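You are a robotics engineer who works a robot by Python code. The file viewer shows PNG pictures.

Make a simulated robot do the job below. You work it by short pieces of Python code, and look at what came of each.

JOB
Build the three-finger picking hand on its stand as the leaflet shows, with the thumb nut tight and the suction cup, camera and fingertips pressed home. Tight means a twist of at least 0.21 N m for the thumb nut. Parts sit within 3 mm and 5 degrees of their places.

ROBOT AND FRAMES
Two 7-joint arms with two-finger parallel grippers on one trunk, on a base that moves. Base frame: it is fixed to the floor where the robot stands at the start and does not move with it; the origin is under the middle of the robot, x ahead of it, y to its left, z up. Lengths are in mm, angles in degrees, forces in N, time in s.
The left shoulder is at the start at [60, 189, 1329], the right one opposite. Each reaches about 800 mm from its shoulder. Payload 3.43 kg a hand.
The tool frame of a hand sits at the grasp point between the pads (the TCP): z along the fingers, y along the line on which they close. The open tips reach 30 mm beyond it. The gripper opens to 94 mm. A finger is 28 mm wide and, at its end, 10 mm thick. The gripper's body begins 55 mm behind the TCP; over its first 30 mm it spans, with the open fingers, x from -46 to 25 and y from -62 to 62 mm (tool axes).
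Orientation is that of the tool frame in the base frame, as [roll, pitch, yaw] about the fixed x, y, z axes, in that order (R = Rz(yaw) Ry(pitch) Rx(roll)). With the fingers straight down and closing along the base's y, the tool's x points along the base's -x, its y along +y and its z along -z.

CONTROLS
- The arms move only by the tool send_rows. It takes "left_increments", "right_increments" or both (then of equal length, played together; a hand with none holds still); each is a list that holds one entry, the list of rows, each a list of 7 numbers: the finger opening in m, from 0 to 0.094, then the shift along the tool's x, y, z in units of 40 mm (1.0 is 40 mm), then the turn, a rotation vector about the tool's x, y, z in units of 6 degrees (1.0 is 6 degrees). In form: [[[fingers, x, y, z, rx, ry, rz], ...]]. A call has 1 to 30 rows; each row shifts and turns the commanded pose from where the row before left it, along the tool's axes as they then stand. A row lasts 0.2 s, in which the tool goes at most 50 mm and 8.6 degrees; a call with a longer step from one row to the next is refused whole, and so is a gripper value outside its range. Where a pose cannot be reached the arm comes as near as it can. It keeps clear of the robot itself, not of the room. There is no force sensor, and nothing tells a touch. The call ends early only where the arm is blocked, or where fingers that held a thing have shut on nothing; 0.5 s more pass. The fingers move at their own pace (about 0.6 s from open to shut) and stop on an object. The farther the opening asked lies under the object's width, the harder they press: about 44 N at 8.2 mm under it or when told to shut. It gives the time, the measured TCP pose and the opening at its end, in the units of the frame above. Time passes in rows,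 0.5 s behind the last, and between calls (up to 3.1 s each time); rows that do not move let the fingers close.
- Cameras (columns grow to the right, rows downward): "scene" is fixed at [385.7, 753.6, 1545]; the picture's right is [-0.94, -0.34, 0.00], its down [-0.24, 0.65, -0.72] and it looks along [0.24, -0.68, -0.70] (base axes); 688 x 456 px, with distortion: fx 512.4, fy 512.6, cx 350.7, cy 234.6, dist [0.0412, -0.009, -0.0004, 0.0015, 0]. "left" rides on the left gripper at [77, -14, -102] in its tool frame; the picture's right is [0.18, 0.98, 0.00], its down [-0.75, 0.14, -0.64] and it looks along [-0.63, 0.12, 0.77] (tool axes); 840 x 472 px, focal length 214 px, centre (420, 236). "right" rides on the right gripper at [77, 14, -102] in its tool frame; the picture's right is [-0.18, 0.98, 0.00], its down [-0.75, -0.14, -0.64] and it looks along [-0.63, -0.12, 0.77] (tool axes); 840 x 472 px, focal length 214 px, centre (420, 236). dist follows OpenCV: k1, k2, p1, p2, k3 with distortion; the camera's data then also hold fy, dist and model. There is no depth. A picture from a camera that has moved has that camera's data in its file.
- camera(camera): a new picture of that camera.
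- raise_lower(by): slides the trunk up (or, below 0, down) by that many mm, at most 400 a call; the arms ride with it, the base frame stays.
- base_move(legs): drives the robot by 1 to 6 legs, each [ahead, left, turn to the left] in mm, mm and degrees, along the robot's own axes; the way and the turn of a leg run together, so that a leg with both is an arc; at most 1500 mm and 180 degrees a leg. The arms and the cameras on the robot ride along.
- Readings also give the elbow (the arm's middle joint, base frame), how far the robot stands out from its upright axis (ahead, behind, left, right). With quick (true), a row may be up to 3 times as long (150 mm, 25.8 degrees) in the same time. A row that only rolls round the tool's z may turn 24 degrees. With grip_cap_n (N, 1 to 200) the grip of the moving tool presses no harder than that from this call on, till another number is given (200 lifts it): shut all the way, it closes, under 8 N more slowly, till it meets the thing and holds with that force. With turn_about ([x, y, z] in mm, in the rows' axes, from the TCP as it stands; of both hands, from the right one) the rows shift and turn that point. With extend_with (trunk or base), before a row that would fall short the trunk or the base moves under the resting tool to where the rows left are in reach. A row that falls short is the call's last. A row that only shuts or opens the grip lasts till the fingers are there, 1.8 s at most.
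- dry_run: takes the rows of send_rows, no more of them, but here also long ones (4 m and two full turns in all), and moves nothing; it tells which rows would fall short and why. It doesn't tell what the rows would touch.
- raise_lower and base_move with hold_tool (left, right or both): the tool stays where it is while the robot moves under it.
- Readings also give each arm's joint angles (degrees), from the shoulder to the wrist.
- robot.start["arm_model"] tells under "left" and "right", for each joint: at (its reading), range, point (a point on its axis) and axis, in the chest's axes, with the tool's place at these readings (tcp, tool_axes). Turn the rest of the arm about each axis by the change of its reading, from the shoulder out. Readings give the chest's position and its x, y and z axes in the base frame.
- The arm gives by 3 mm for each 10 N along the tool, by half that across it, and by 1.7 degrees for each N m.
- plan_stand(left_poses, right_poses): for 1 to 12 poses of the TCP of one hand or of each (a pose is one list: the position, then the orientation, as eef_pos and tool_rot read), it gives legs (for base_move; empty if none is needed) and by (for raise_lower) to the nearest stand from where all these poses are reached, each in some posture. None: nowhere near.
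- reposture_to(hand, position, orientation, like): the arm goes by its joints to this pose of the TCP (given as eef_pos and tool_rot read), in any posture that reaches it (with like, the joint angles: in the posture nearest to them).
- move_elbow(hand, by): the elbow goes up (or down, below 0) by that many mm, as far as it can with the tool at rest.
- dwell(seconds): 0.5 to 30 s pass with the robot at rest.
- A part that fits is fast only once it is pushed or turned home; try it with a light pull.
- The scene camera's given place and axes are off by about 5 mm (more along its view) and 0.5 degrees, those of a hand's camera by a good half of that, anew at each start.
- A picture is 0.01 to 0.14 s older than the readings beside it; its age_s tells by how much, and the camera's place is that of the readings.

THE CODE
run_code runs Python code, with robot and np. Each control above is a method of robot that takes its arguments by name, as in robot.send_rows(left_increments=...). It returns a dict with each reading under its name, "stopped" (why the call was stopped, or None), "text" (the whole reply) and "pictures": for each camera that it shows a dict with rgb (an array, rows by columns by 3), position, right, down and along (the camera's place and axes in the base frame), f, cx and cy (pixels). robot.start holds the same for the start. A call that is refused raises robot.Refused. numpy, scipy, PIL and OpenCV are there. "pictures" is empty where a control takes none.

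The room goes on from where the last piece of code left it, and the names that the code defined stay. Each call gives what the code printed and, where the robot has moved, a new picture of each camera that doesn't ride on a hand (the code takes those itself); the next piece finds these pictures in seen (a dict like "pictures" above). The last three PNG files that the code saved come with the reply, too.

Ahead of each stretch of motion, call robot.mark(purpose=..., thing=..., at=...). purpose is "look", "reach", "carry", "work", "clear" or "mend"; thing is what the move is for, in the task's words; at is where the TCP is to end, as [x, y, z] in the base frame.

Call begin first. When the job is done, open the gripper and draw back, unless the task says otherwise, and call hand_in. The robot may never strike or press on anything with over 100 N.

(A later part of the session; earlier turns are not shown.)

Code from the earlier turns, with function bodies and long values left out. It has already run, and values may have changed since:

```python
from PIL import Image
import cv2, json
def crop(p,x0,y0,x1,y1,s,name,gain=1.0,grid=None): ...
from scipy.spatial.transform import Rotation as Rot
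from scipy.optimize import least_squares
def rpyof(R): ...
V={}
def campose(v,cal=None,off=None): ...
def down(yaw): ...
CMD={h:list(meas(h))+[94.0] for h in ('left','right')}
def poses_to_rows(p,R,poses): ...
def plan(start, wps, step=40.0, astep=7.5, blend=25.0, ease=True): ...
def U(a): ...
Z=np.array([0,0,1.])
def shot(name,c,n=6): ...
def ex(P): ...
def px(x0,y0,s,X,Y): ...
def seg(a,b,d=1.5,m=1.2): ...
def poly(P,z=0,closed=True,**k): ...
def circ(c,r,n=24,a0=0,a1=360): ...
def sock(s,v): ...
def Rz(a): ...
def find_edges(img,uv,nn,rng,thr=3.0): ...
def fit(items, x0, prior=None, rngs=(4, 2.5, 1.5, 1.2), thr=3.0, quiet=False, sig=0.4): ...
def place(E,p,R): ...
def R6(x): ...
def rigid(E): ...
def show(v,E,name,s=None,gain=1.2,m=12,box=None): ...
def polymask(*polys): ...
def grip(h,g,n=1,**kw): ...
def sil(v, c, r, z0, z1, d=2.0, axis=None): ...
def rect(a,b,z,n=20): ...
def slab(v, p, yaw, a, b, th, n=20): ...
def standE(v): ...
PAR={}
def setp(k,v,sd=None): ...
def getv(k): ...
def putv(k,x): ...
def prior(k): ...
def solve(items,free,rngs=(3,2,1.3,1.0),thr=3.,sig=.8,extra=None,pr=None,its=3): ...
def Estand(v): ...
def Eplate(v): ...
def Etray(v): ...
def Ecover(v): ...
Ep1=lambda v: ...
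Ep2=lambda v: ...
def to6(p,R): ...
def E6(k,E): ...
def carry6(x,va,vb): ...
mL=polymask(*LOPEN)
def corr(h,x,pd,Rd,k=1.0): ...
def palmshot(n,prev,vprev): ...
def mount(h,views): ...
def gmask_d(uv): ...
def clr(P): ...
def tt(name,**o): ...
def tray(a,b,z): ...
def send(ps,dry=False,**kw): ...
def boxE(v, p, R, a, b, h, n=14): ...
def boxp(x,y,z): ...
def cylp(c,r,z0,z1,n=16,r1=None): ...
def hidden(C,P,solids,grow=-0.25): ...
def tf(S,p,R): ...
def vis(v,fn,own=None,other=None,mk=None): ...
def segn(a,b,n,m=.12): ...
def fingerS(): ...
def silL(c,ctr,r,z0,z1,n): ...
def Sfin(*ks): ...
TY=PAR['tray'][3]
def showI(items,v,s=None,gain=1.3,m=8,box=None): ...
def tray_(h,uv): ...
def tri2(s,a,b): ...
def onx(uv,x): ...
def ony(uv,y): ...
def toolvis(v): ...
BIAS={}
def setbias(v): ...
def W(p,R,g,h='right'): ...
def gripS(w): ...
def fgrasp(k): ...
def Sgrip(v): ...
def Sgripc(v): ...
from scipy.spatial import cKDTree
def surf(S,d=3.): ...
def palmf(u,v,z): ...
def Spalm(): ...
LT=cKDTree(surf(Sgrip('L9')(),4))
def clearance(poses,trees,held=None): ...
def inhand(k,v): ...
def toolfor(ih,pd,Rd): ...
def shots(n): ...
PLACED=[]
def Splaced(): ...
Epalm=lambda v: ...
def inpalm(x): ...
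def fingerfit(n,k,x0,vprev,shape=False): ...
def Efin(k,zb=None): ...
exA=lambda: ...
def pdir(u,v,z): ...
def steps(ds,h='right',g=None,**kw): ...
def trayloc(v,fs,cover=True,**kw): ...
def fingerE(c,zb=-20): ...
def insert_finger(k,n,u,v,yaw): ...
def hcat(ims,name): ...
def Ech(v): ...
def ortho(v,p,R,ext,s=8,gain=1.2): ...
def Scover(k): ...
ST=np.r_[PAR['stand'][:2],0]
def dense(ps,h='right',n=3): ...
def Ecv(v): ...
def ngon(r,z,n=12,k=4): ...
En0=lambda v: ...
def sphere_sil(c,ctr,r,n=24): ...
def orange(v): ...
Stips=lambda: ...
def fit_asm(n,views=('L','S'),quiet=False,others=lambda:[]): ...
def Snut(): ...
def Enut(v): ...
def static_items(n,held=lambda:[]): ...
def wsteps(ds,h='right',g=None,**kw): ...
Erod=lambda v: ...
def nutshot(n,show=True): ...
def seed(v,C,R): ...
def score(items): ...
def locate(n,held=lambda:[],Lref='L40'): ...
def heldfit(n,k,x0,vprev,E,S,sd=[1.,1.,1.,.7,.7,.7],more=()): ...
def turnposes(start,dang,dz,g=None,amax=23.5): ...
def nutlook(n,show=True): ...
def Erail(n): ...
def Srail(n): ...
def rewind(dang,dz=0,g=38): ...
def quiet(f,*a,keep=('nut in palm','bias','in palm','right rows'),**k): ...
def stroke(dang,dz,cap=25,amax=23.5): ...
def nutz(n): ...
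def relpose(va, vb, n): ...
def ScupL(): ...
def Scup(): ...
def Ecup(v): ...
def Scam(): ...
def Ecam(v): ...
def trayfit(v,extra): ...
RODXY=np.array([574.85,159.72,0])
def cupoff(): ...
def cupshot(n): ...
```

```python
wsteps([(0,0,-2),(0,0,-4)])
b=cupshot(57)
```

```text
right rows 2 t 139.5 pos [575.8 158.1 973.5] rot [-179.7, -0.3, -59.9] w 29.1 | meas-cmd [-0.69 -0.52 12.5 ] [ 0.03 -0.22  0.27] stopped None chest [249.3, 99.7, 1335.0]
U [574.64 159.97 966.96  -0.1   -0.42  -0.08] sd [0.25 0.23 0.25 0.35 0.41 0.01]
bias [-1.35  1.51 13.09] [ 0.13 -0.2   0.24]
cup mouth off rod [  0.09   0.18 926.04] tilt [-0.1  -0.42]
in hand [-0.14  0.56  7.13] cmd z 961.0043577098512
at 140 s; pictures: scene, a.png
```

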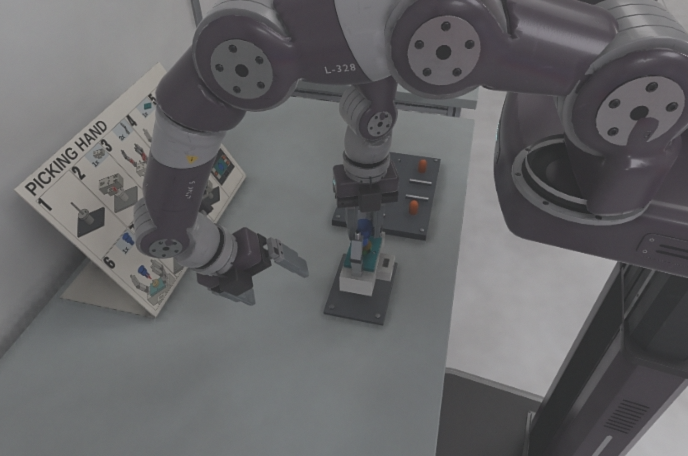

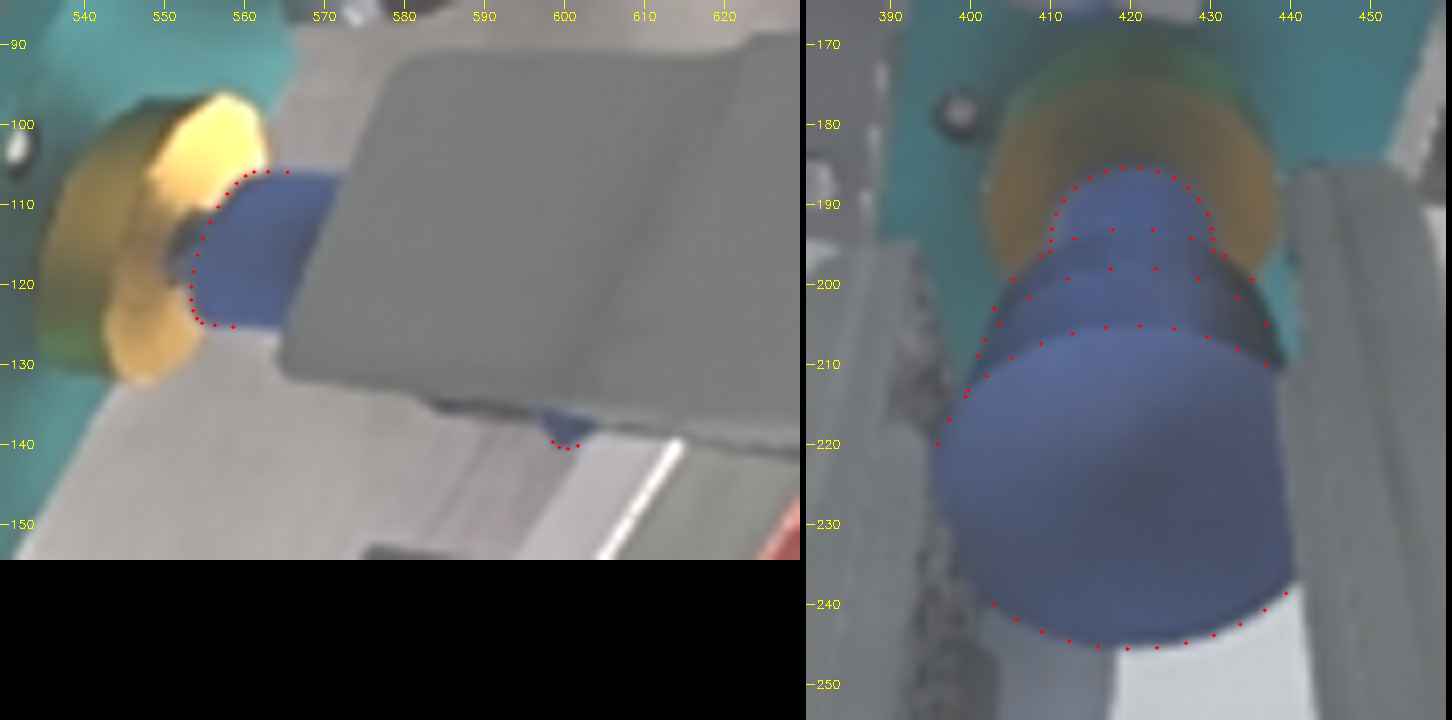

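```python
wsteps([(0,0,5),(0,0,10),(0,0,12.5),(0,0,14.1)])
b=cupshot(58)
```

```text
right rows 4 t 140.7 pos [576.6 159.2 975.3] rot [-180.0, -0.2, -59.8] w 29.1 | meas-cmd [0.11 0.58 0.2 ] [-0.04  0.09  0.37] stopped None chest [253.1, 102.4, 1334.8]
U [574.56 159.75 969.31  -0.21  -0.13  -0.14] sd [0.25 0.25 0.25 0.38 0.42 0.01]
bias [-1.46  1.3   1.34] [-0.08  0.08  0.18]
cup mouth off rod [ -0.2   -0.12 928.39] tilt [-0.21 -0.13]
in hand [-0.11  0.49  7.13] cmd z 975.1043577098512
at 141 s; pictures: scene, a.png
```

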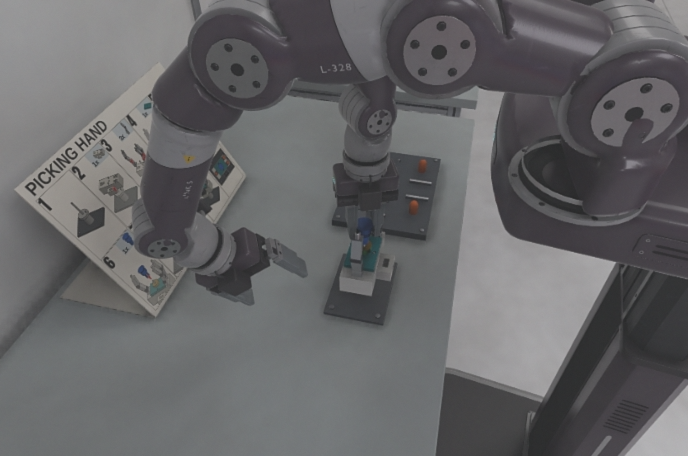

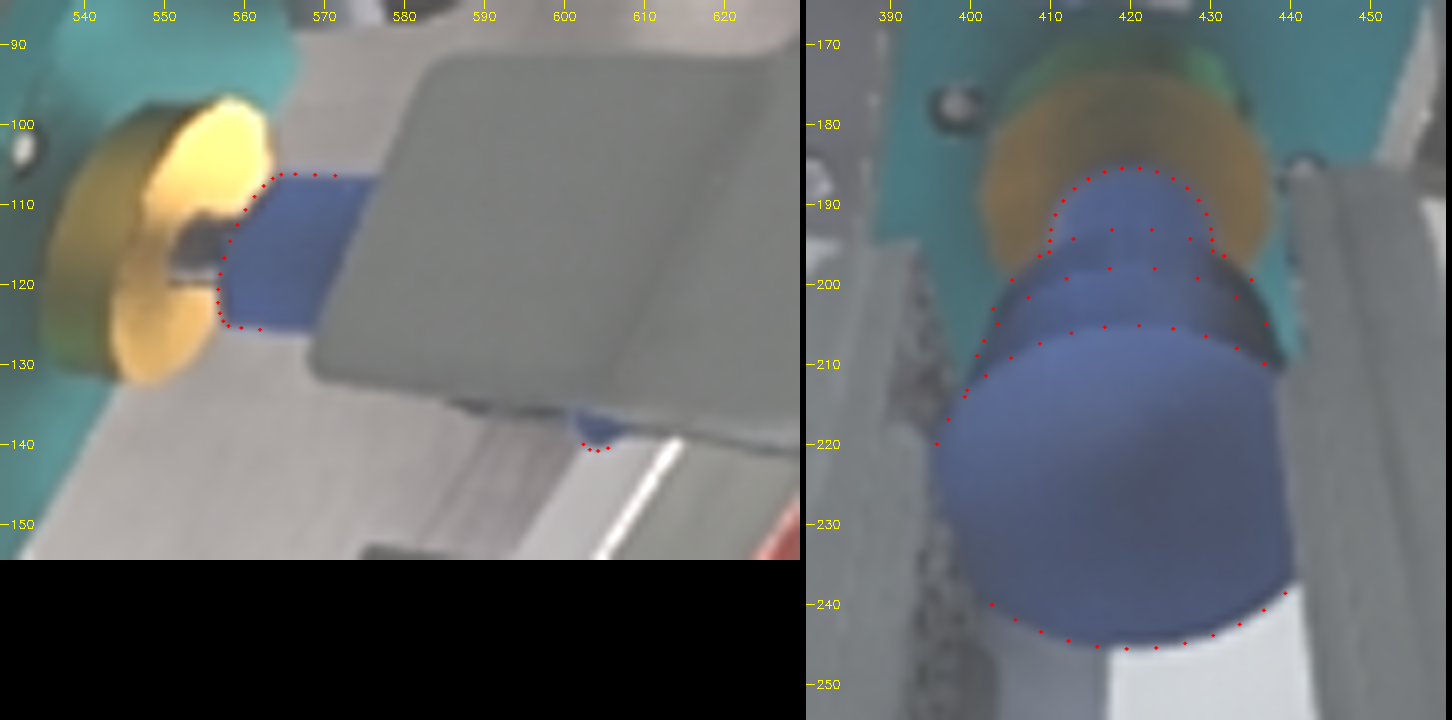

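```python
robot.mark(purpose='mend',thing='suction cup',at=(CMD['right'][0]-Z*2).tolist())
wsteps([(.1,.05,4),(.2,.1,9),(.2,.1,11)])
b=cupshot(59)
d=-(b-RODXY)[:2]*.7; z=b[2]
robot.mark(purpose='work',thing='suction cup',at=(CMD['right'][0]-Z*13).tolist())
wsteps([(*d,t-z) for t in (936.5,933,929.5,927)])
b=cupshot(60)
wsteps([(0,0,-2),(0,0,-4)])
b=cupshot(61)
wsteps([(0,0,-2),(0,0,-4),(0,0,-6)])
b=cupshot(62)
```

```text
right rows 3 t 141.5 pos [576.6 158.7 986.8] rot [179.9, -0.2, -59.8] w 29.1 | meas-cmd [-0.09 -0.02  0.7 ] [-0.09  0.18  0.37] stopped None chest [252.6, 102.0, 1334.8]
U [575.3  159.53 980.78  -0.28  -0.09  -0.14] sd [0.25 0.24 0.22 0.37 0.43 0.01]
bias [-0.95  1.05  1.71] [-0.23  0.16  0.19]
cup mouth off rod [  0.51  -0.39 939.86] tilt [-0.28 -0.09]
in hand [-0.06  0.49  7.04] cmd z 986.1043577098512
right rows 4 t 142.6 pos [575.4 161.5 973.6] rot [179.9, -0.2, -59.8] w 29.1 | meas-cmd [-0.93  2.51  0.35] [-0.09  0.18  0.37] stopped None chest [252.9, 102.1, 1334.8]
U [574.93 160.47 968.23  -0.26  -0.1   -0.11] sd [0.25 0.24 0.24 0.36 0.42 0.01]
bias [-0.93  1.74  1.97] [-0.15  0.11  0.21]
cup mouth off rod [  0.15   0.56 927.3 ] tilt [-0.26 -0.1 ]
in hand [-0.04  0.53  6.99] cmd z 973.2473293638259
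right rows 2 t 143.2 pos [575.1 161.4 973.2] rot [-179.9, -0.2, -59.8] w 29.1 | meas-cmd [-1.23  2.41  3.95] [0.01 0.   0.37] stopped None chest [252.5, 100.7, 1337.1]
U [574.62 160.4  967.66  -0.2   -0.28  -0.14] sd [0.25 0.24 0.24 0.36 0.41 0.01]
bias [-1.31  1.79  5.21] [-0.09 -0.09  0.17]
cup mouth off rod [ -0.03   0.53 926.73] tilt [-0.2  -0.28]
in hand [0.09 0.56 6.8 ] cmd z 969.2473293638259
right rows 3 t 144.1 pos [576.  159.1 972.6] rot [-179.8, -0.4, -59.9] w 29.1 | meas-cmd [-0.33  0.11  9.35] [-0.11 -0.18  0.27] stopped None chest [250.1, 101.4, 1336.1]
U [574.9  160.18 967.15  -0.15  -0.39  -0.08] sd [0.25 0.24 0.26 0.36 0.42 0.01]
bias [-0.95  1.43 10.92] [-0.04 -0.02  0.24]
cup mouth off rod [  0.33   0.36 926.23] tilt [-0.15 -0.39]
in hand [-0.07  0.56  7.02] cmd z 963.2473293638259
at 144 s; pictures: scene, a.png
```

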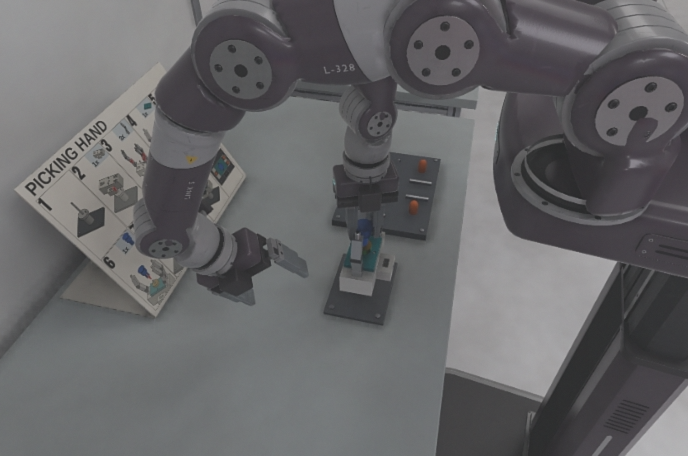

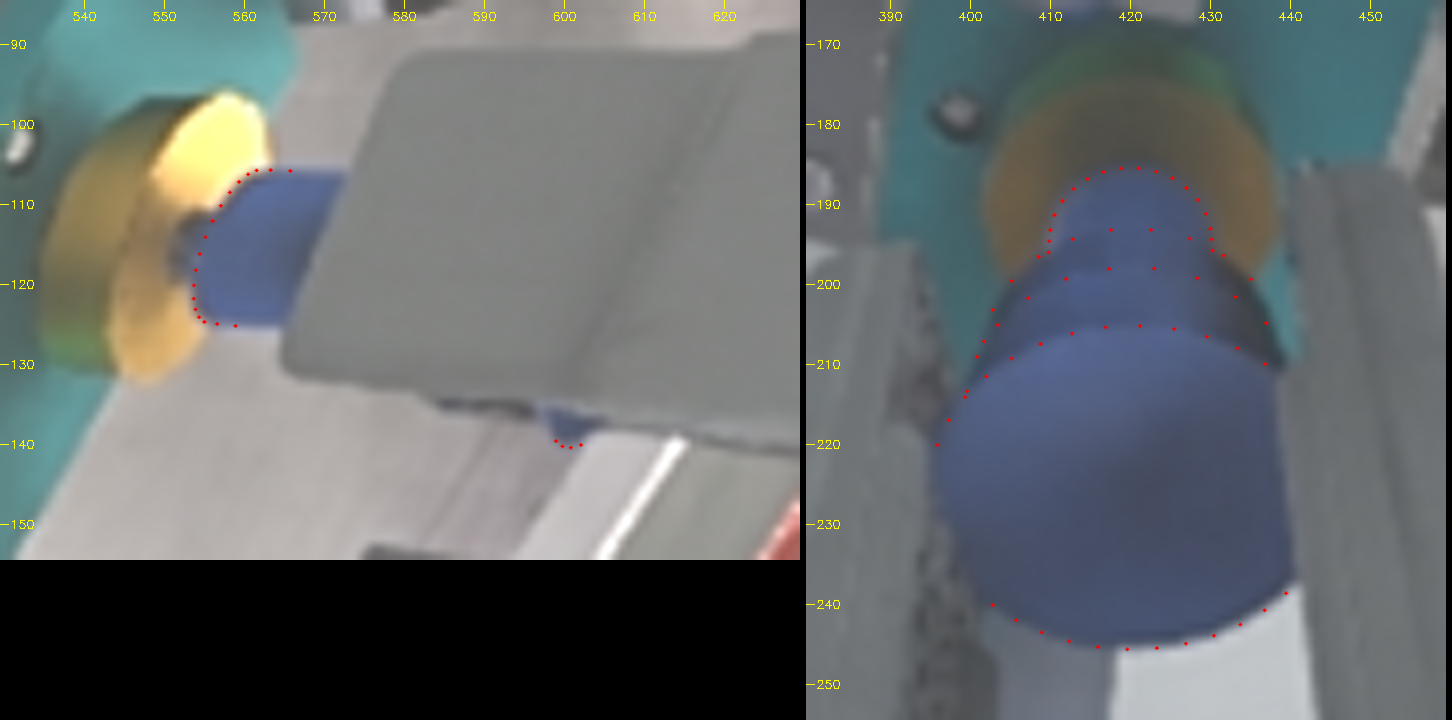

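```python
wsteps([(0,0,4),(0,0,7.5),(0,0,9.0)])
b=cupshot(63)
wsteps([(0,0,.7),(0,0,1.4)])
b=cupshot(64)
```

```text
right rows 3 t 144.9 pos [576.  159.  972.6] rot [-179.8, -0.4, -59.9] w 29.1 | meas-cmd [-0.33  0.01  0.35] [-0.11 -0.18  0.27] stopped None chest [252.7, 102.6, 1335.3]
U [574.92 160.14 967.15  -0.12  -0.3   -0.07] sd [0.25 0.24 0.25 0.36 0.43 0.01]
bias [-0.95  1.36  1.94] [-0.02  0.    0.25]
cup mouth off rod [  0.29   0.33 926.23] tilt [-0.12 -0.3 ]
in hand [-0.08  0.52  7.04] cmd z 972.2473293638259
right rows 2 t 145.5 pos [576.1 159.  972.6] rot [-179.8, -0.4, -59.9] w 29.1 | meas-cmd [-0.23  0.01 -1.05] [-0.11 -0.18  0.27] stopped None chest [252.8, 102.9, 1335.5]
U [574.99 160.16 967.13  -0.13  -0.37  -0.07] sd [0.25 0.24 0.27 0.37 0.42 0.01]
bias [-0.86  1.39  0.52] [-0.03  0.03  0.24]
cup mouth off rod [  0.41   0.34 926.21] tilt [-0.13 -0.37]
in hand [-0.07  0.53  7.03] cmd z 973.6473293638259
at 146 s; pictures: scene, a.png
```

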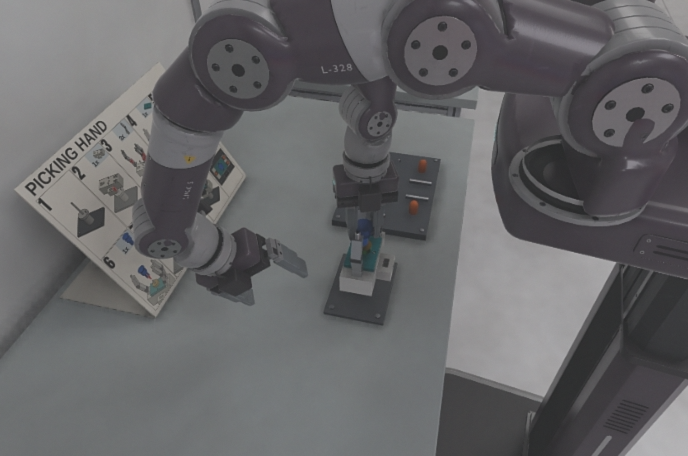

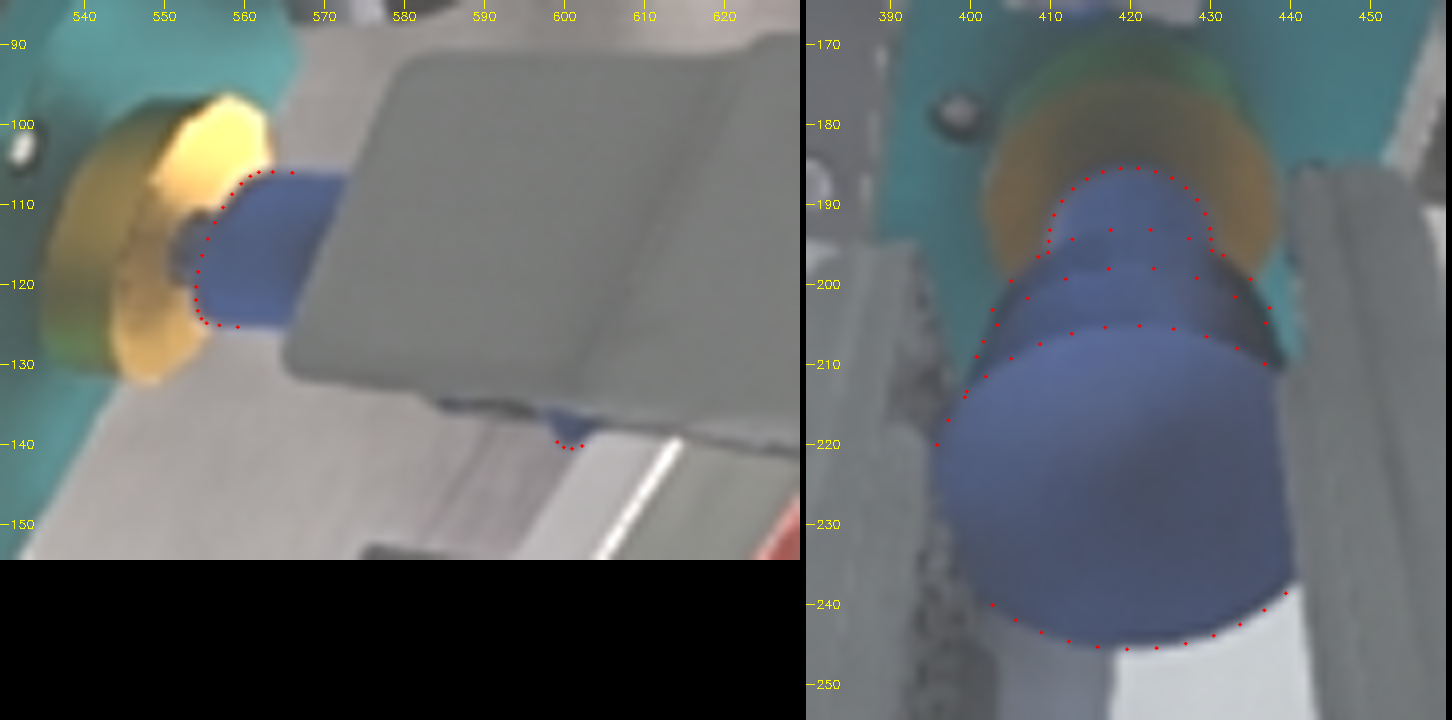

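```python
pts=[((62,28,0),(388,549)),((62,28,-36),(332,635)),((22,54,-14),(398,670)),((-22,54,-14),(500,735)),((-22,28,-14),(573,710)),((22,28,-14),(470,645)),((22,54,-36),(361,720)),((-22,54,-36),(465,786)),((-62,28,-36),(662,822)),((-39,26,8),(668,672)),((64.3,8.3,51),(535,373)),((-49.7,23.3,18.5),(721,660)),((-64.3,23.3,51),(820,590)),((-57.2,15,101),(937,415))]
X=np.array([p[0] for p in pts],float)/100; q=np.array([p[1] for p in pts],float)
def pj(m,X):
    M=np.r_[m,1].reshape(3,4); Y=np.c_[X,np.ones(len(X))]@M.T; return Y[:,:2]/Y[:,2:]
A=np.linalg.lstsq(np.c_[X,np.ones(len(X))],q,rcond=None)[0].T
s=least_squares(lambda m:(pj(m,X)-q).ravel(),np.r_[A.ravel(),0,0,0],loss='soft_l1',f_scale=3); print(np.round(s.fun.reshape(-1,2)).T)
im=crop(V['L2'],0,200,240,380,6,None,1.0)[::-1,::-1].copy()
zr=PAR['U'][2]-PAR['palm'][2]; print('rim now',zr)
for z in (62,64,66,68,70,72): print(z,pj(s.x,np.array([[0,0,z/100]])))
E=np.vstack([circ((0,0,zr),16,30),circ((0,0,zr-41),8,16),circ((0,0,22),15,30),circ((0,0,zr-19.8),13,20)])[:,:3]
sub=cv2.resize(im[300:850,300:1020],None,fx=2,fy=2,interpolation=cv2.INTER_CUBIC)
for u in pj(s.x,E/100): cv2.circle(sub,(int((u[0]-300)*2),int((u[1]-300)*2)),2,(255,0,0),-1)
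for u in pj(s.x,X): cv2.circle(sub,(int((u[0]-300)*2),int((u[1]-300)*2)),4,(0,160,0),-1)
Image.fromarray(sub).save('a.png')
```

```text
[[  3.   3.  -3.  -0.   5.  -2.   1.   0. -21.  -2.  -4.   2.   3.  -0.]
 [ -1.   8.   0.  -3.  -2.  -1.   5.  -0.   2.   1.  -2.  -2.  -0.   5.]]
rim now 68.74828885078284
62 [[757.2  424.05]]
64 [[761.17 417.94]]
66 [[765.14 411.81]]
68 [[769.13 405.67]]
70 [[773.12 399.51]]
72 [[777.13 393.34]]
at 146 s; pictures: a.png
```

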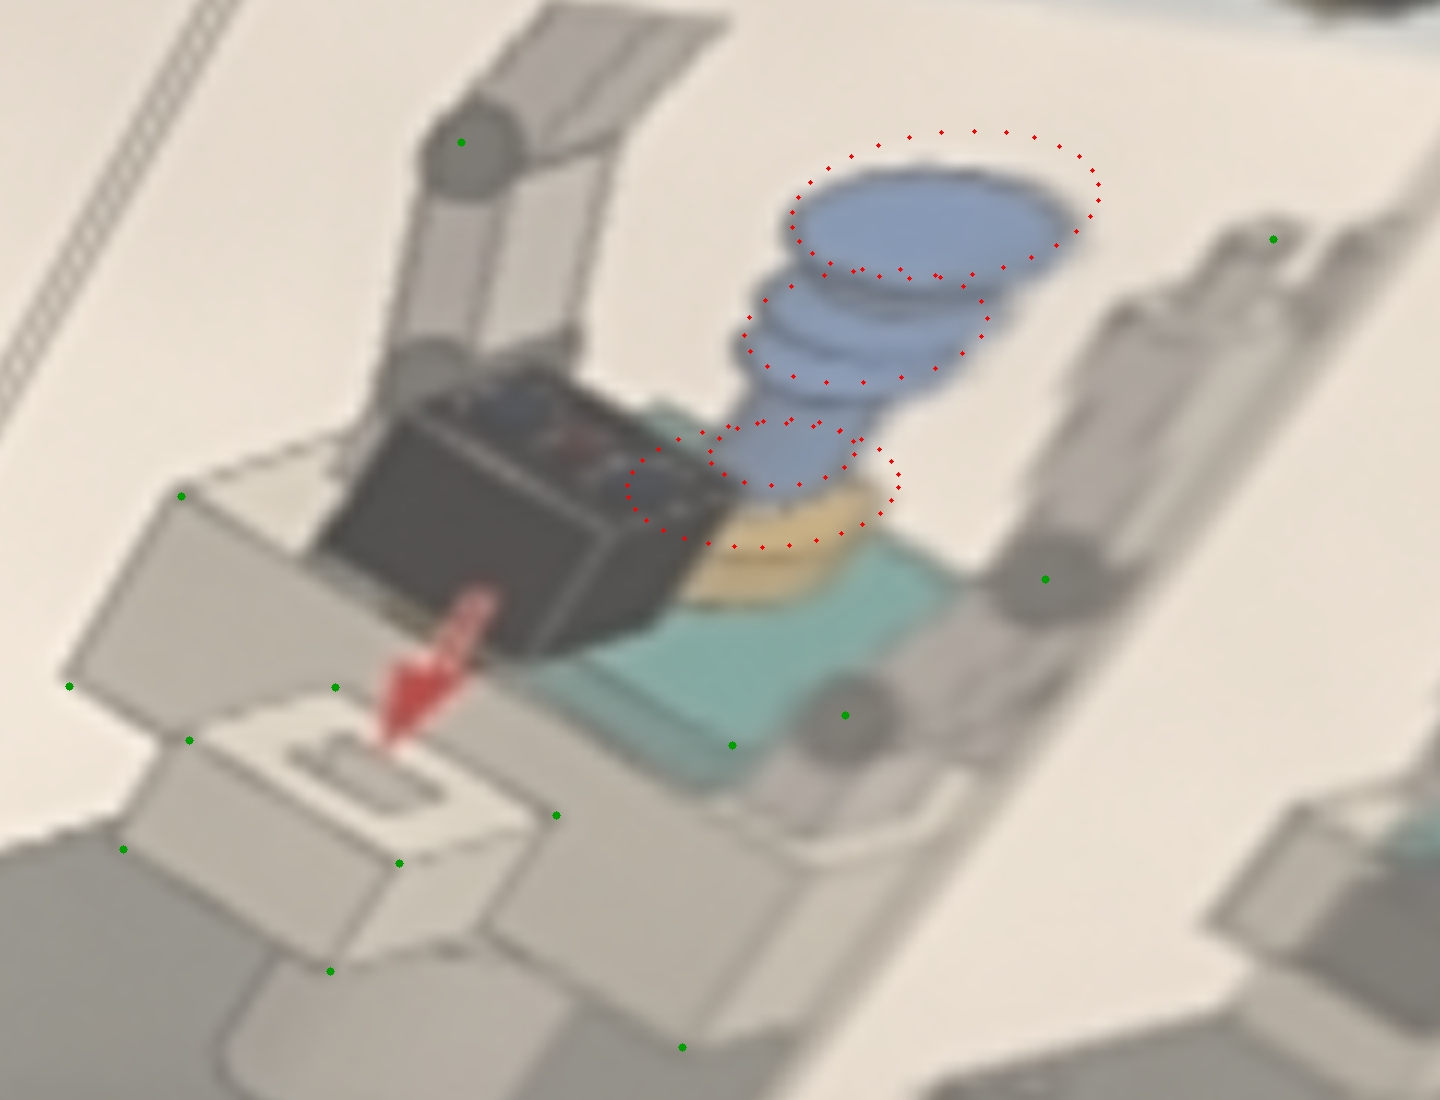

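```python
pts=[((62,28,0),(176,490)),((62,28,-36),(62,672)),((22,54,-14),(185,738)),((-22,54,-14),(400,868)),((-22,28,-14),(545,820)),((22,54,-36),(118,838)),((-22,54,-36),(328,972)),((-62,28,0),(810,868)),((-62,28,-36),(690,1045)),((-39,26,8),(728,750)),((-39,26,0),(700,793)),((39,-26,8),(660,402)),((64.3,8.3,51),(472,150)),((-49.7,23.3,18.5),(848,720)),((-64.3,23.3,51),(1043,580)),((-57.2,15,101),(1265,232))]
X=np.array([p[0] for p in pts],float)/100; q=np.array([p[1] for p in pts],float)
curves={'rim':(16,[(785,225),(830,181),(925,168),(1030,187),(1075,230),(1020,279),(925,291),(830,275)]),'nut':(14.8,[(715,555),(760,560),(820,548),(875,510)]),'stem':(8,[(745,497),(780,503),(820,495)]),'r2':(13,[(738,350),(780,388),(850,400),(930,385)])}
def res(y):
    m=y[:11]; r=[(pj(m,X)-q).ravel()]
    for k,z in (('rim',y[11]),('nut',y[12]),('stem',y[13]),('r2',y[11]-19.8)):
        C=pj(m,circ((0,0,z),curves[k][0],720)[:,:3]/100)
        r.append([cv2.pointPolygonTest(np.float32(C),(float(a),float(b)),True) for a,b in curves[k][1]])
    return np.concatenate(r)
A=np.linalg.lstsq(np.c_[X,np.ones(len(X))],q,rcond=None)[0].T
s0=least_squares(lambda m:(pj(m,X)-q).ravel(),np.r_[A.ravel(),0,0,0],loss='soft_l1',f_scale=4)
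s=least_squares(res,np.r_[s0.x,67,22,26],loss='soft_l1',f_scale=4,diff_step=1e-3,x_scale='jac')
print('rim, nut top, stem bottom in the drawing',s.x[11:]); print(np.round(s.fun))
```

```text
rim, nut top, stem bottom in the drawing [67.66 21.39 26.83]
[  3.   1.   2.  13.  -1.  -6.  -1.  -8.  10.  -2.  -2.   7.  -0.   0.  -2.  -3. -10.   9.   4.  -2.   3.  -1.   1.   0. -11.  -2.  -4.  -1.   2.   2.   3.
  14.  -0.  -1.   3.   2.  -5.  -0.   2.   1.  -0.  -2.   3.  -0.   2.  -1.  -2.   2.  -1.  -1.   0.]
at 146 s; pictures: none, as the robot has not moved
```

```python
PLACED.append(Scup)
K0=PAR['K'].copy(); K0[3:5]=0; PAR['K']=K0.copy()
def camgrasp(p,yaw,tilt=12,off=5.5,dep=17):
    R=Rz(yaw)@Rot.from_euler('y',-tilt,degrees=True).as_matrix()@down(180)
    tip=p+Rz(yaw)@np.array([-off+1.0,0,-dep]); return tip-29.5*R[:,2],R
ASM=cKDTree(surf(Splaced()+Spalm()[:1],1.5))
for tilt in (0,8,12):
    p,R=camgrasp(palmf(0,41,12),PAR['palm'][3]-90,tilt); print(tilt,p,R[:,2])
    clearance([(p+Z*d,R,w) for d,w in ((40,40),(20,40),(10,40),(0,40),(0,50),(20,50),(50,50))],{'asm':ASM})
g,Rg=camgrasp(K0[:3],TY); print(g,rpyof(Rg))
```

```text
0 [529.29 153.64 922.89] [-0.  0. -1.]
asm [14  5  3  0  0  5 11]
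8 [525.22 153.11 922.6 ] [ 0.14  0.02 -0.99]
asm [19 10  5  4  4 10 15]
12 [523.21 152.84 922.24] [ 0.21  0.03 -0.98]
asm [21 11  5  4  4 11 17]
[ 669.95 -220.71  856.86] [ 180.     12.   -173.12]
at 146 s; pictures: none, as the robot has not moved
```

```python
g,Rg=camgrasp(K0[:3],TY,10,5.0)
robot.mark(purpose='clear',thing='suction cup',at=(CMD['right'][0]+Z*80).tolist())
grip('right',44)
c=CMD['right']; BIAS['right']=(np.array([.5,-1.0,1.8]),Rot.from_rotvec(np.radians([0,.15,0])).as_matrix())
ps=plan(c,[(c[0]+Z*35,c[1],44),W(ST+Z*1056,down(288),44),W([595,60,1052],down(262),50),W(g+Z*60,Rg,58),W(g,Rg,58)],blend=24,astep=8.2)
clearance(dense(ps,n=2),{'F':cKDTree(surf(Sfin('A','B','C')())),'cam':cKDTree(surf(Stips()+Scam())),'left':LT})
robot.mark(purpose='reach',thing='camera',at=g.tolist())
send({'right':ps})
shots(65)
trayfit('R65',[(Ecam,Scam)]); print(Rz(TY).T@(toolvis('R65')[0]-g),rpyof(toolvis('R65')[1]))
crop(V['R65'],0,0,840,472,2,'right.png',1.3); crop(V['L65'],440,0,840,260,4,'left.png',1.1);
```

```text
right rows 1 t 146.1 pos [575.5 159.  974.4] rot [-179.8, -0.4, -59.9] w 44.3 | meas-cmd [-0.83  0.01  0.75] [-0.11 -0.18  0.27] stopped None chest [253.2, 102.3, 1335.7]
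F [ 19  19  21  21  24  32  28  28  23  22  22  21  25  33  42  52  62  74  85  95 107 120 133 146 158 172 186 200 215 230 245 260 266 272 272 272 272 272]
cam [212 216 222 229 240 252 250 249 238 227 216 206 195 184 173 162 151 142 134 127 120 112 105  98  92  88  87  76  67  60  53  46  33  22  11   9   9   9]
left [ 82  84  84  87  93 101 111 122 134 148 163 178 193 208 216 225 234 244 254 265 276 288 300 312 324 337 349 362 376 390 405 419 427 435 435 436 436 436]
right rows 19 t 150.9 pos [ 669.5 -221.4  858.1] rot [-179.9, 9.9, -173.1] w 57.4 | meas-cmd [-1.45 -1.88  2.85] [-0.11  0.24  0.  ] stopped None chest [252.8, 101.1, 1336.2]
v:R65 [ 1.36  0.24 -0.27 -0.    0.07 -0.  ] sd [0.22 0.22 0.32 0.07 0.07 0.05]
R65:42/0.09 R65:38/0.26
bias [ 0.15 -1.7   3.84] [-0.13  0.21  0.01]
[-0.43 -0.66  2.04] [-179.88    9.93 -173.09]
at 151 s; pictures: scene, right.png, left.png
```

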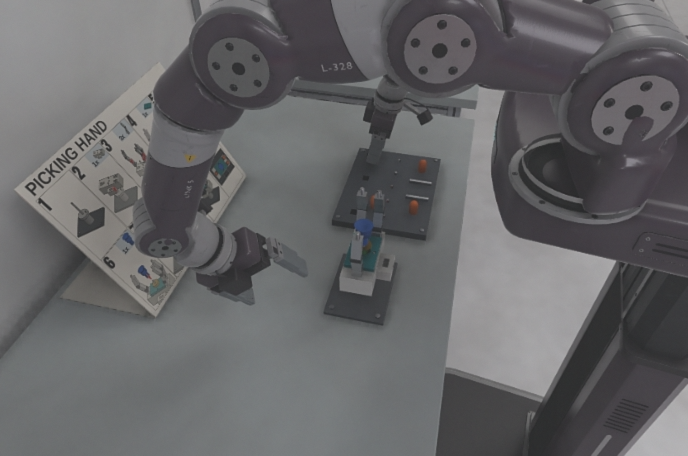

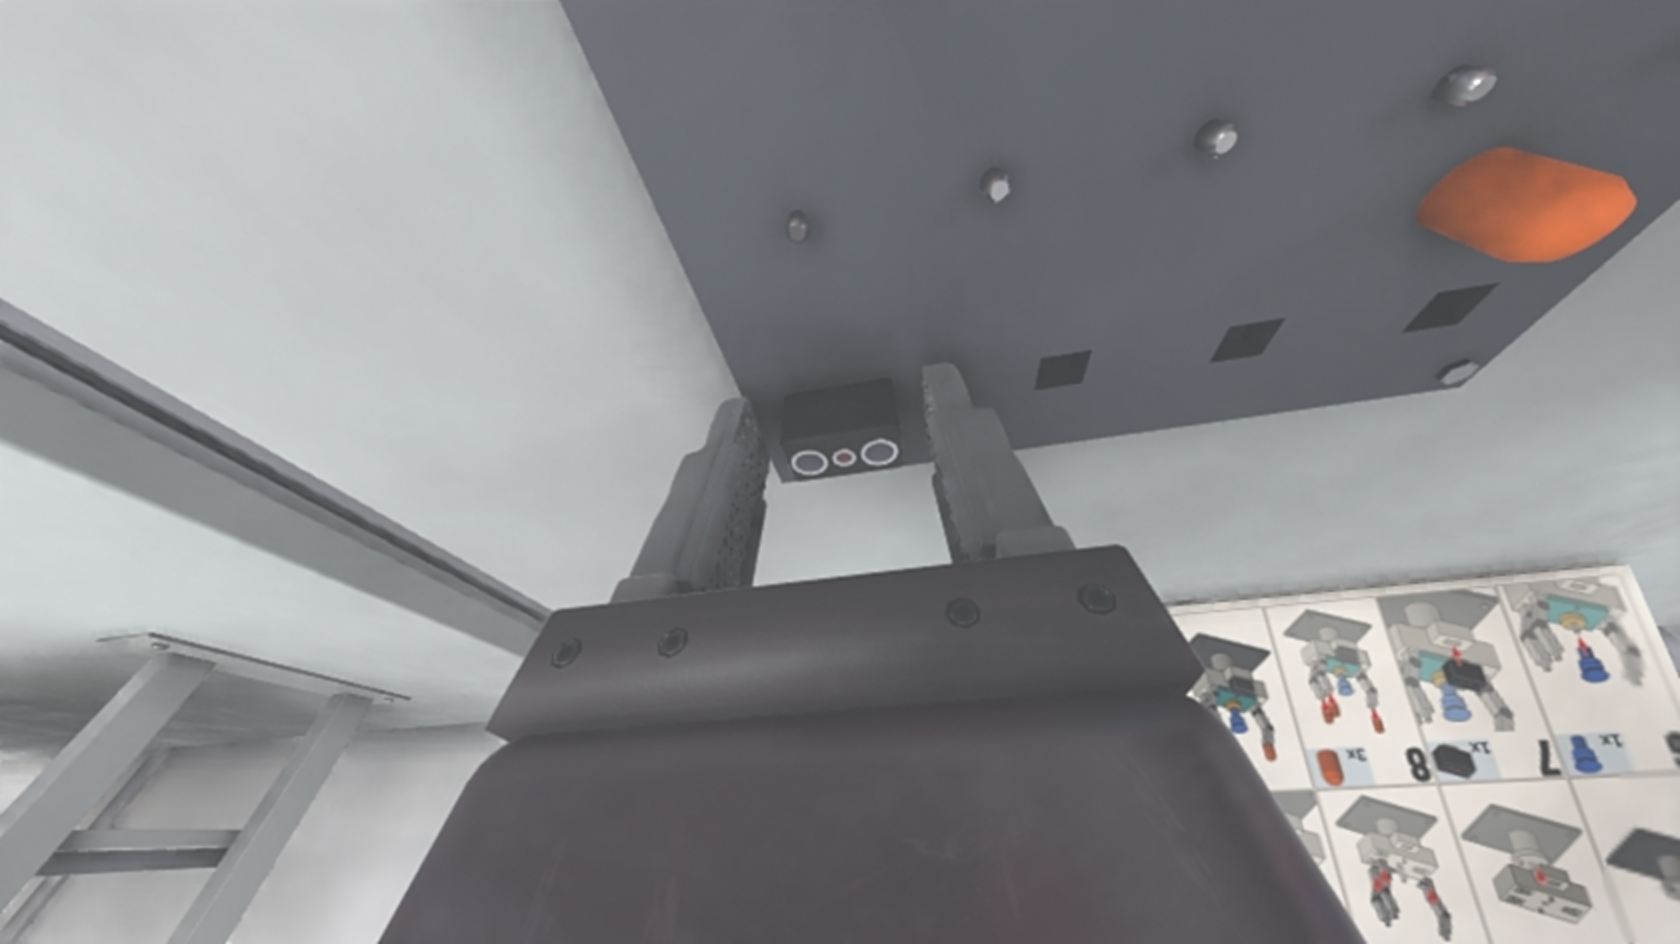

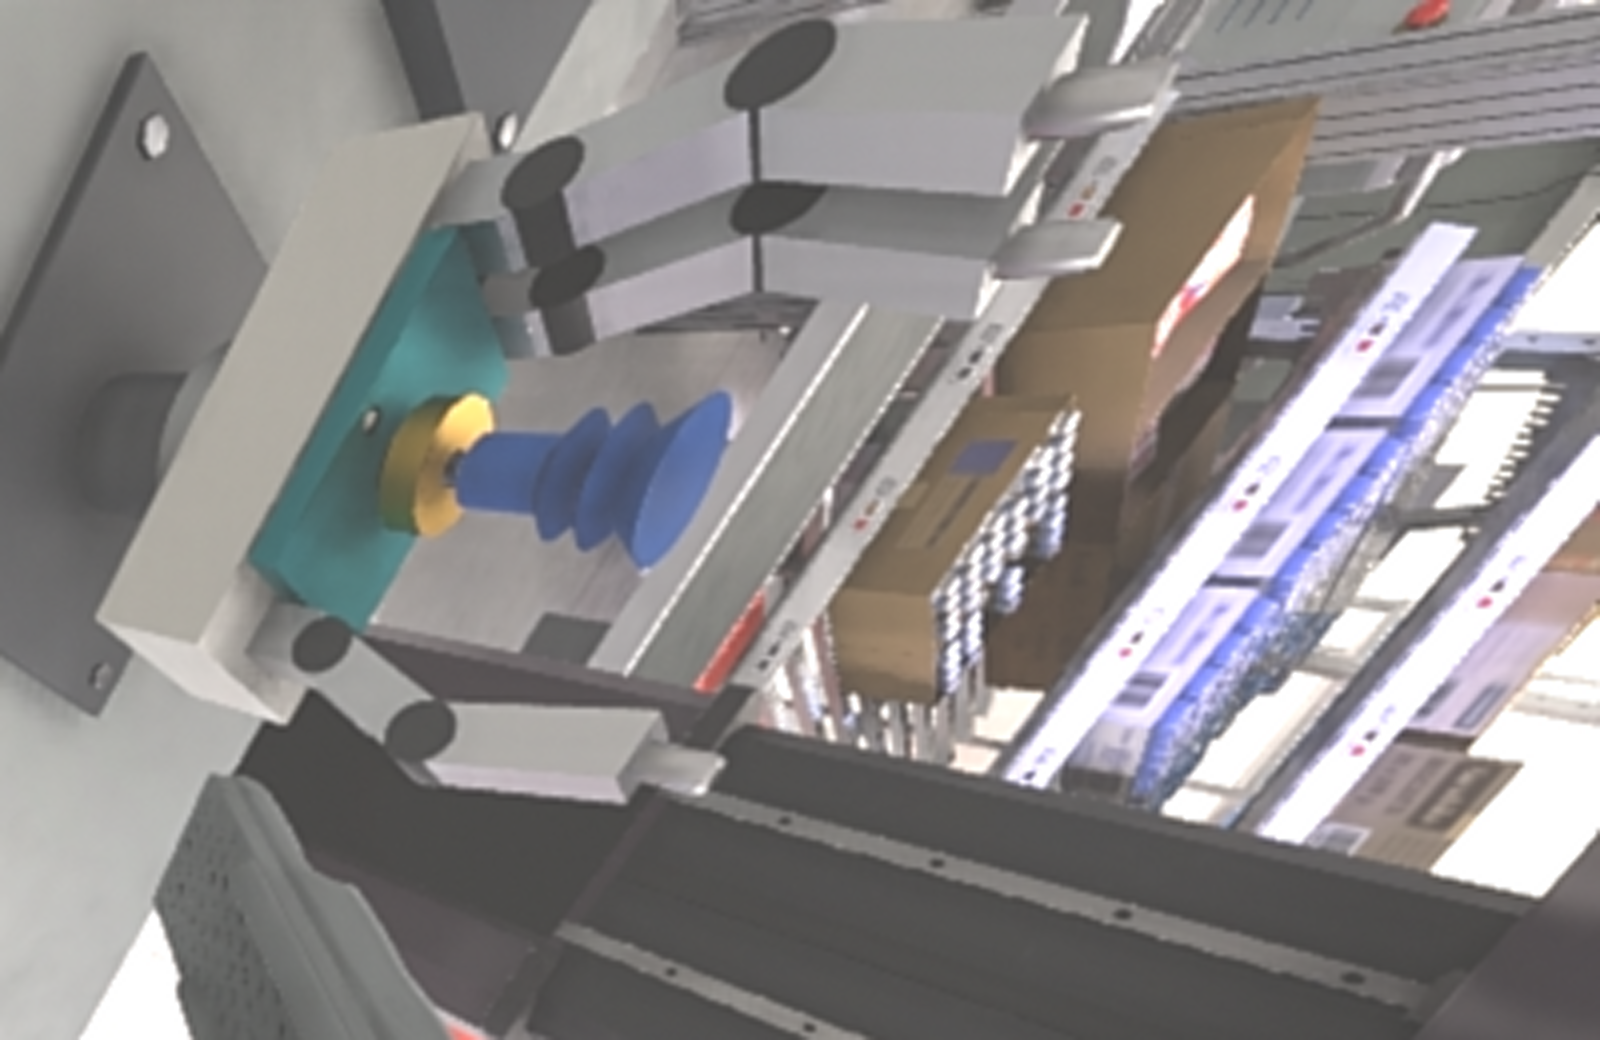

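```python
setp('kl',[11.3,6.1,5.0,.8],[1,1,1,1])
def Ecam2(v):
    d,r,r2,z=PAR['kl']; x=PAR['K']
    return np.vstack([Ecam(v),place(np.vstack([circ((0,s*d,z),r,20) for s in (1,-1)]),x[:3],R6(x))])
K=[vis(v,Ecam2,Scam) for v in ('R10','R16','R22','R27','R52','R65')]
solve(K,['K','ks','kl'],rngs=(1.0,.8),its=2)
hcat([showI(K,v,8,1.6) for v in ('R52','R65')],'b.png')
K0=PAR['K'].copy()
grip('right',0)
shot('R66','right'); seed('R66',*campose('R65')); trayfit('R66',[])
setp('K',K0,[1,1,.3,.7,.7,1]); K=[vis('R66',Ecam2,Scam,Sgripc('R66'))]; solve(K,['K'],rngs=(1.5,1,.8))
ih=inhand('K','R66'); print(ih[0],rpyof(ih[1]))
PY=PAR['palm'][3]; BIAS['right']=(np.array([.2,0,2.6]),BIAS['right'][1])
pt,Rt=toolfor(ih,palmf(0,41,12+16),Rz(PY-90)); c=CMD['right']
ps=plan(c,[(c[0]+Z*50,c[1],0),W([505,50,962],Rt,0),W(pt+pdir(0,22,22),Rt,0),W(pt+Z*10,Rt,0),W(pt+Z*3,Rt,0)],blend=24)+[W(pt,Rt,0)]
clearance(dense(ps,n=2),{'asm':ASM,'tips':cKDTree(surf(Stips()))},(tf([boxp((-11,11),(-20,20),(-26,0)),boxp((-5,5),(-10,10),(-38,-26))],*ih),40))
send({'right':ps},dry=True)
```

```text
K [ 680.66 -219.6   844.65   -0.2     0.03    6.72] sd [0.06 0.08 0.13 0.21 0.21 0.19]
ks [10.5  19.32 24.38] sd [0.05 0.1  0.24]
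kl [11.58  6.16  5.    1.13] sd [0.1  0.06 1.   0.15]
R10:109/0.16 R16:105/0.17 R22:97/0.23 R27:89/0.30 R52:60/0.16 R65:70/0.22
right rows 1 t 152.2 pos [ 670.2 -221.3  856. ] rot [179.8, 10.0, -173.1] w 38.8 | meas-cmd [-0.75 -1.78  0.75] [0.2  0.17 0.06] stopped None chest [252.7, 101.1, 1336.2]
v:R66 [-0.34 -0.34  0.04  0.02 -0.02 -0.02] sd [0.26 0.27 0.35 0.07 0.07 0.07]
R66:43/0.06
bias [-0.14 -1.09  1.89] [ 0.08  0.17 -0.06]
K [ 680.42 -219.21  844.69   -0.28   -0.02    6.77] sd [0.33 0.21 0.27 0.6  0.57 0.73]
R66:55/0.20
[-7.41  0.24 13.94] [ 179.63  -10.01 -179.96]
asm [272 272 271 270 258 246 229 212 196 179 163 147 132 116 101  85  70  56  45  41  37  38  36  34  31  28  18   9   6   3   2   2]
tips [ 85  91  94  95  92  89  82  77  68  59  49  41  39  43  49  50  57  68  81  96 110 124 139 155 171 188 190 192 191 189 189 188]
every row is in reach
at 152 s; pictures: scene, b.png
```

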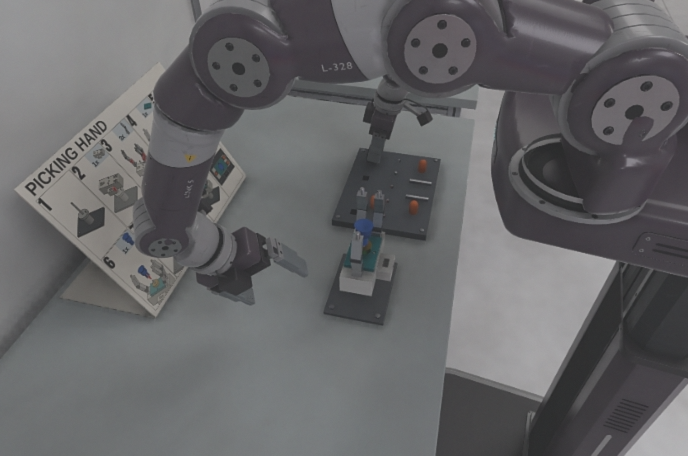

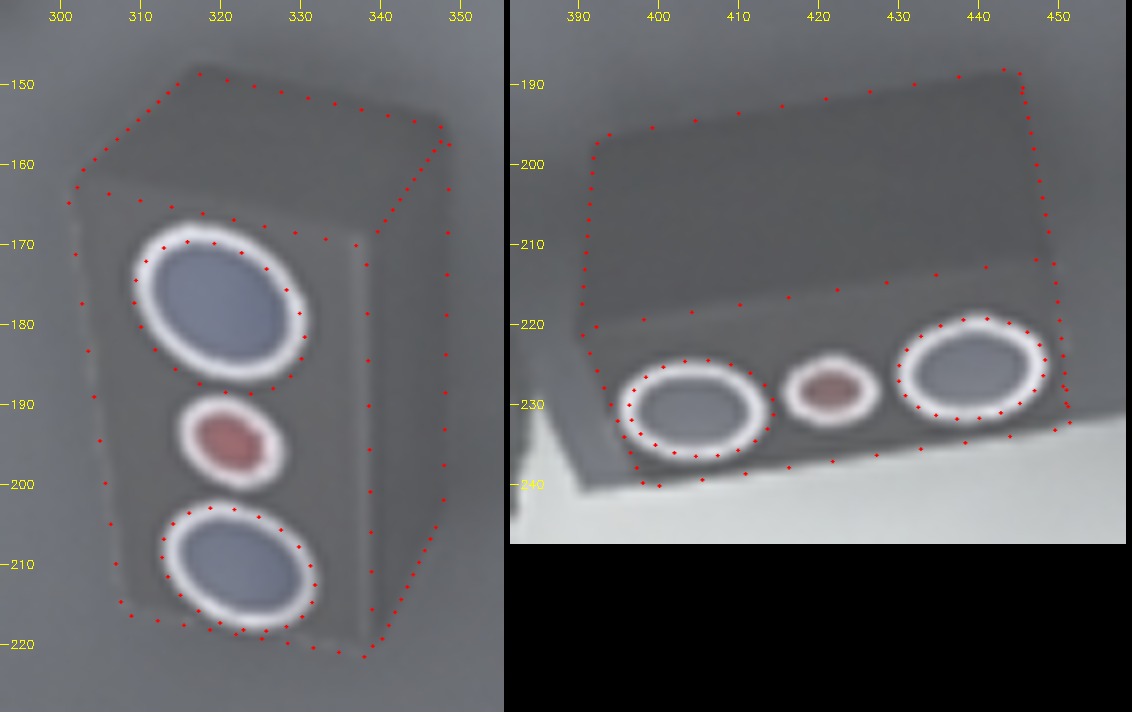

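```python
setp('kl',[11.55,6.7,5.4,1.1],[1,1,1,1])
def Ecam2(v):
    d,r,r2,z=PAR['kl']; x=PAR['K']
    return np.vstack([Ecam(v),place(np.vstack([circ((0,s*d,z),q,16) for s in (1,-1) for q in (r,r2)]),x[:3],R6(x))])
setp('K',[680.9,-220.15,844.7,0,0,TY],[1,1,1,.2,.2,.7]); setp('ks',[10.7,19.7,25],[1,1,1])
K=[vis(v,Ecam2,Scam) for v in ('R10','R16','R22','R27','R52','R65')]
solve(K,['K','ks','kl'],rngs=(.7,.6),its=2)
hcat([showI(K,v,8,1.6) for v in ('R52','R65')],'b.png')
K0=PAR['K'].copy()
setp('K',K0+np.array([-.2,.4,0,0,0,0]),[1,1,.3,.7,.7,1]); K=[vis('R66',Ecam2,Scam,Sgripc('R66'))]; solve(K,['K'],rngs=(.7,.6))
ih=inhand('K','R66'); print(ih[0],rpyof(ih[1]))
pt,Rt=toolfor(ih,palmf(0,41.8,12+16),Rz(PY-90)); c=CMD['right']
ps=plan(c,[(c[0]+Z*50,c[1],0),W([505,50,962],Rt,0),W(pt+pdir(0,22,22),Rt,0),W(pt+Z*10,Rt,0),W(pt+Z*3,Rt,0)],blend=24)+[W(pt,Rt,0)]
robot.mark(purpose='carry',thing='camera',at=(pt-Z*16).tolist())
send({'right':ps})
shots(67)
def camfit(n,vprev):
    L,R_,S=f'L{n}',f'R{n}',f'S{n}'; x0=PAR['K'].copy(); sd=[.5,.5,.5,.6,.6,.6]
    setp('K',carry6(x0,vprev,R_),sd); I=locate(n,Scam)
    solve(I,['palm','v:'+L,'v:'+R_],rngs=(1.3,1.0),its=2,pr=[])
    setp('K',carry6(x0,vprev,R_),sd); print('pred',inpalm(PAR['K']))
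    J=[vis(v,Ecam2,Scam,lambda:Sgripc(R_)()+Splaced()+Spalm()[:1],m) for v,m in ((L,mL),(R_,None))]
    solve(I+J,['K','palm','v:'+L,'v:'+R_],rngs=(.8,.7),its=2,pr=['K','palm'])
    print('in palm',inpalm(PAR['K'])); setbias(R_); print('in hand',inhand('K',R_)[0])
    hcat([showI(I+J,R_,6,1.5,box=(350,150,490,270)),showI(J,L,8,1.4,box=(530,85,620,175))],'a.png')
quiet(camfit,67,'R66',keep=('pred','in ','bias','palm','K '))
```

```text
K [ 680.8  -220.13  844.45    0.      0.01    6.86] sd [0.07 0.08 0.15 0.17 0.17 0.21]
ks [10.52 19.69 24.44] sd [0.06 0.11 0.27]
kl [11.48  6.52  5.39  1.45] sd [0.1  0.1  0.1  0.17]
R10:99/0.16 R16:91/0.14 R22:79/0.19 R27:71/0.30 R52:61/0.14 R65:67/0.25
K [ 680.62 -219.57  844.45    0.02    0.02    6.86] sd [0.36 0.25 0.28 0.6  0.61 0.76]
R66:42/0.19
[-7.52 -0.14 14.21] [179.95 -10.01 179.95]
right rows 16 t 156.4 pos [520.5 152.8 936.7] rot [-179.7, 10.0, -172.3] w 38.8 | meas-cmd [-2.45 -0.17  0.23] [-0.27  0.13  0.12] stopped None chest [252.2, 101.5, 1336.1]
pred [  0.12  43.38  27.55   0.07   0.31 -89.86]
K [531.86 154.26 925.97  -0.14  -0.07   7.69] sd [0.25 0.21 0.21 0.47 0.5  0.5 ]
palm [574.67 159.56 898.4   97.48] sd [0.2  0.17 0.12 0.25]
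in palm [  0.32  43.13  27.57  -0.05   0.15 -89.79]
bias [-1.08 -0.05  2.23] [-0.24  0.2   0.06]
in hand [-7.73  0.06 14.29]
at 156 s; pictures: scene, b.png, a.png
```

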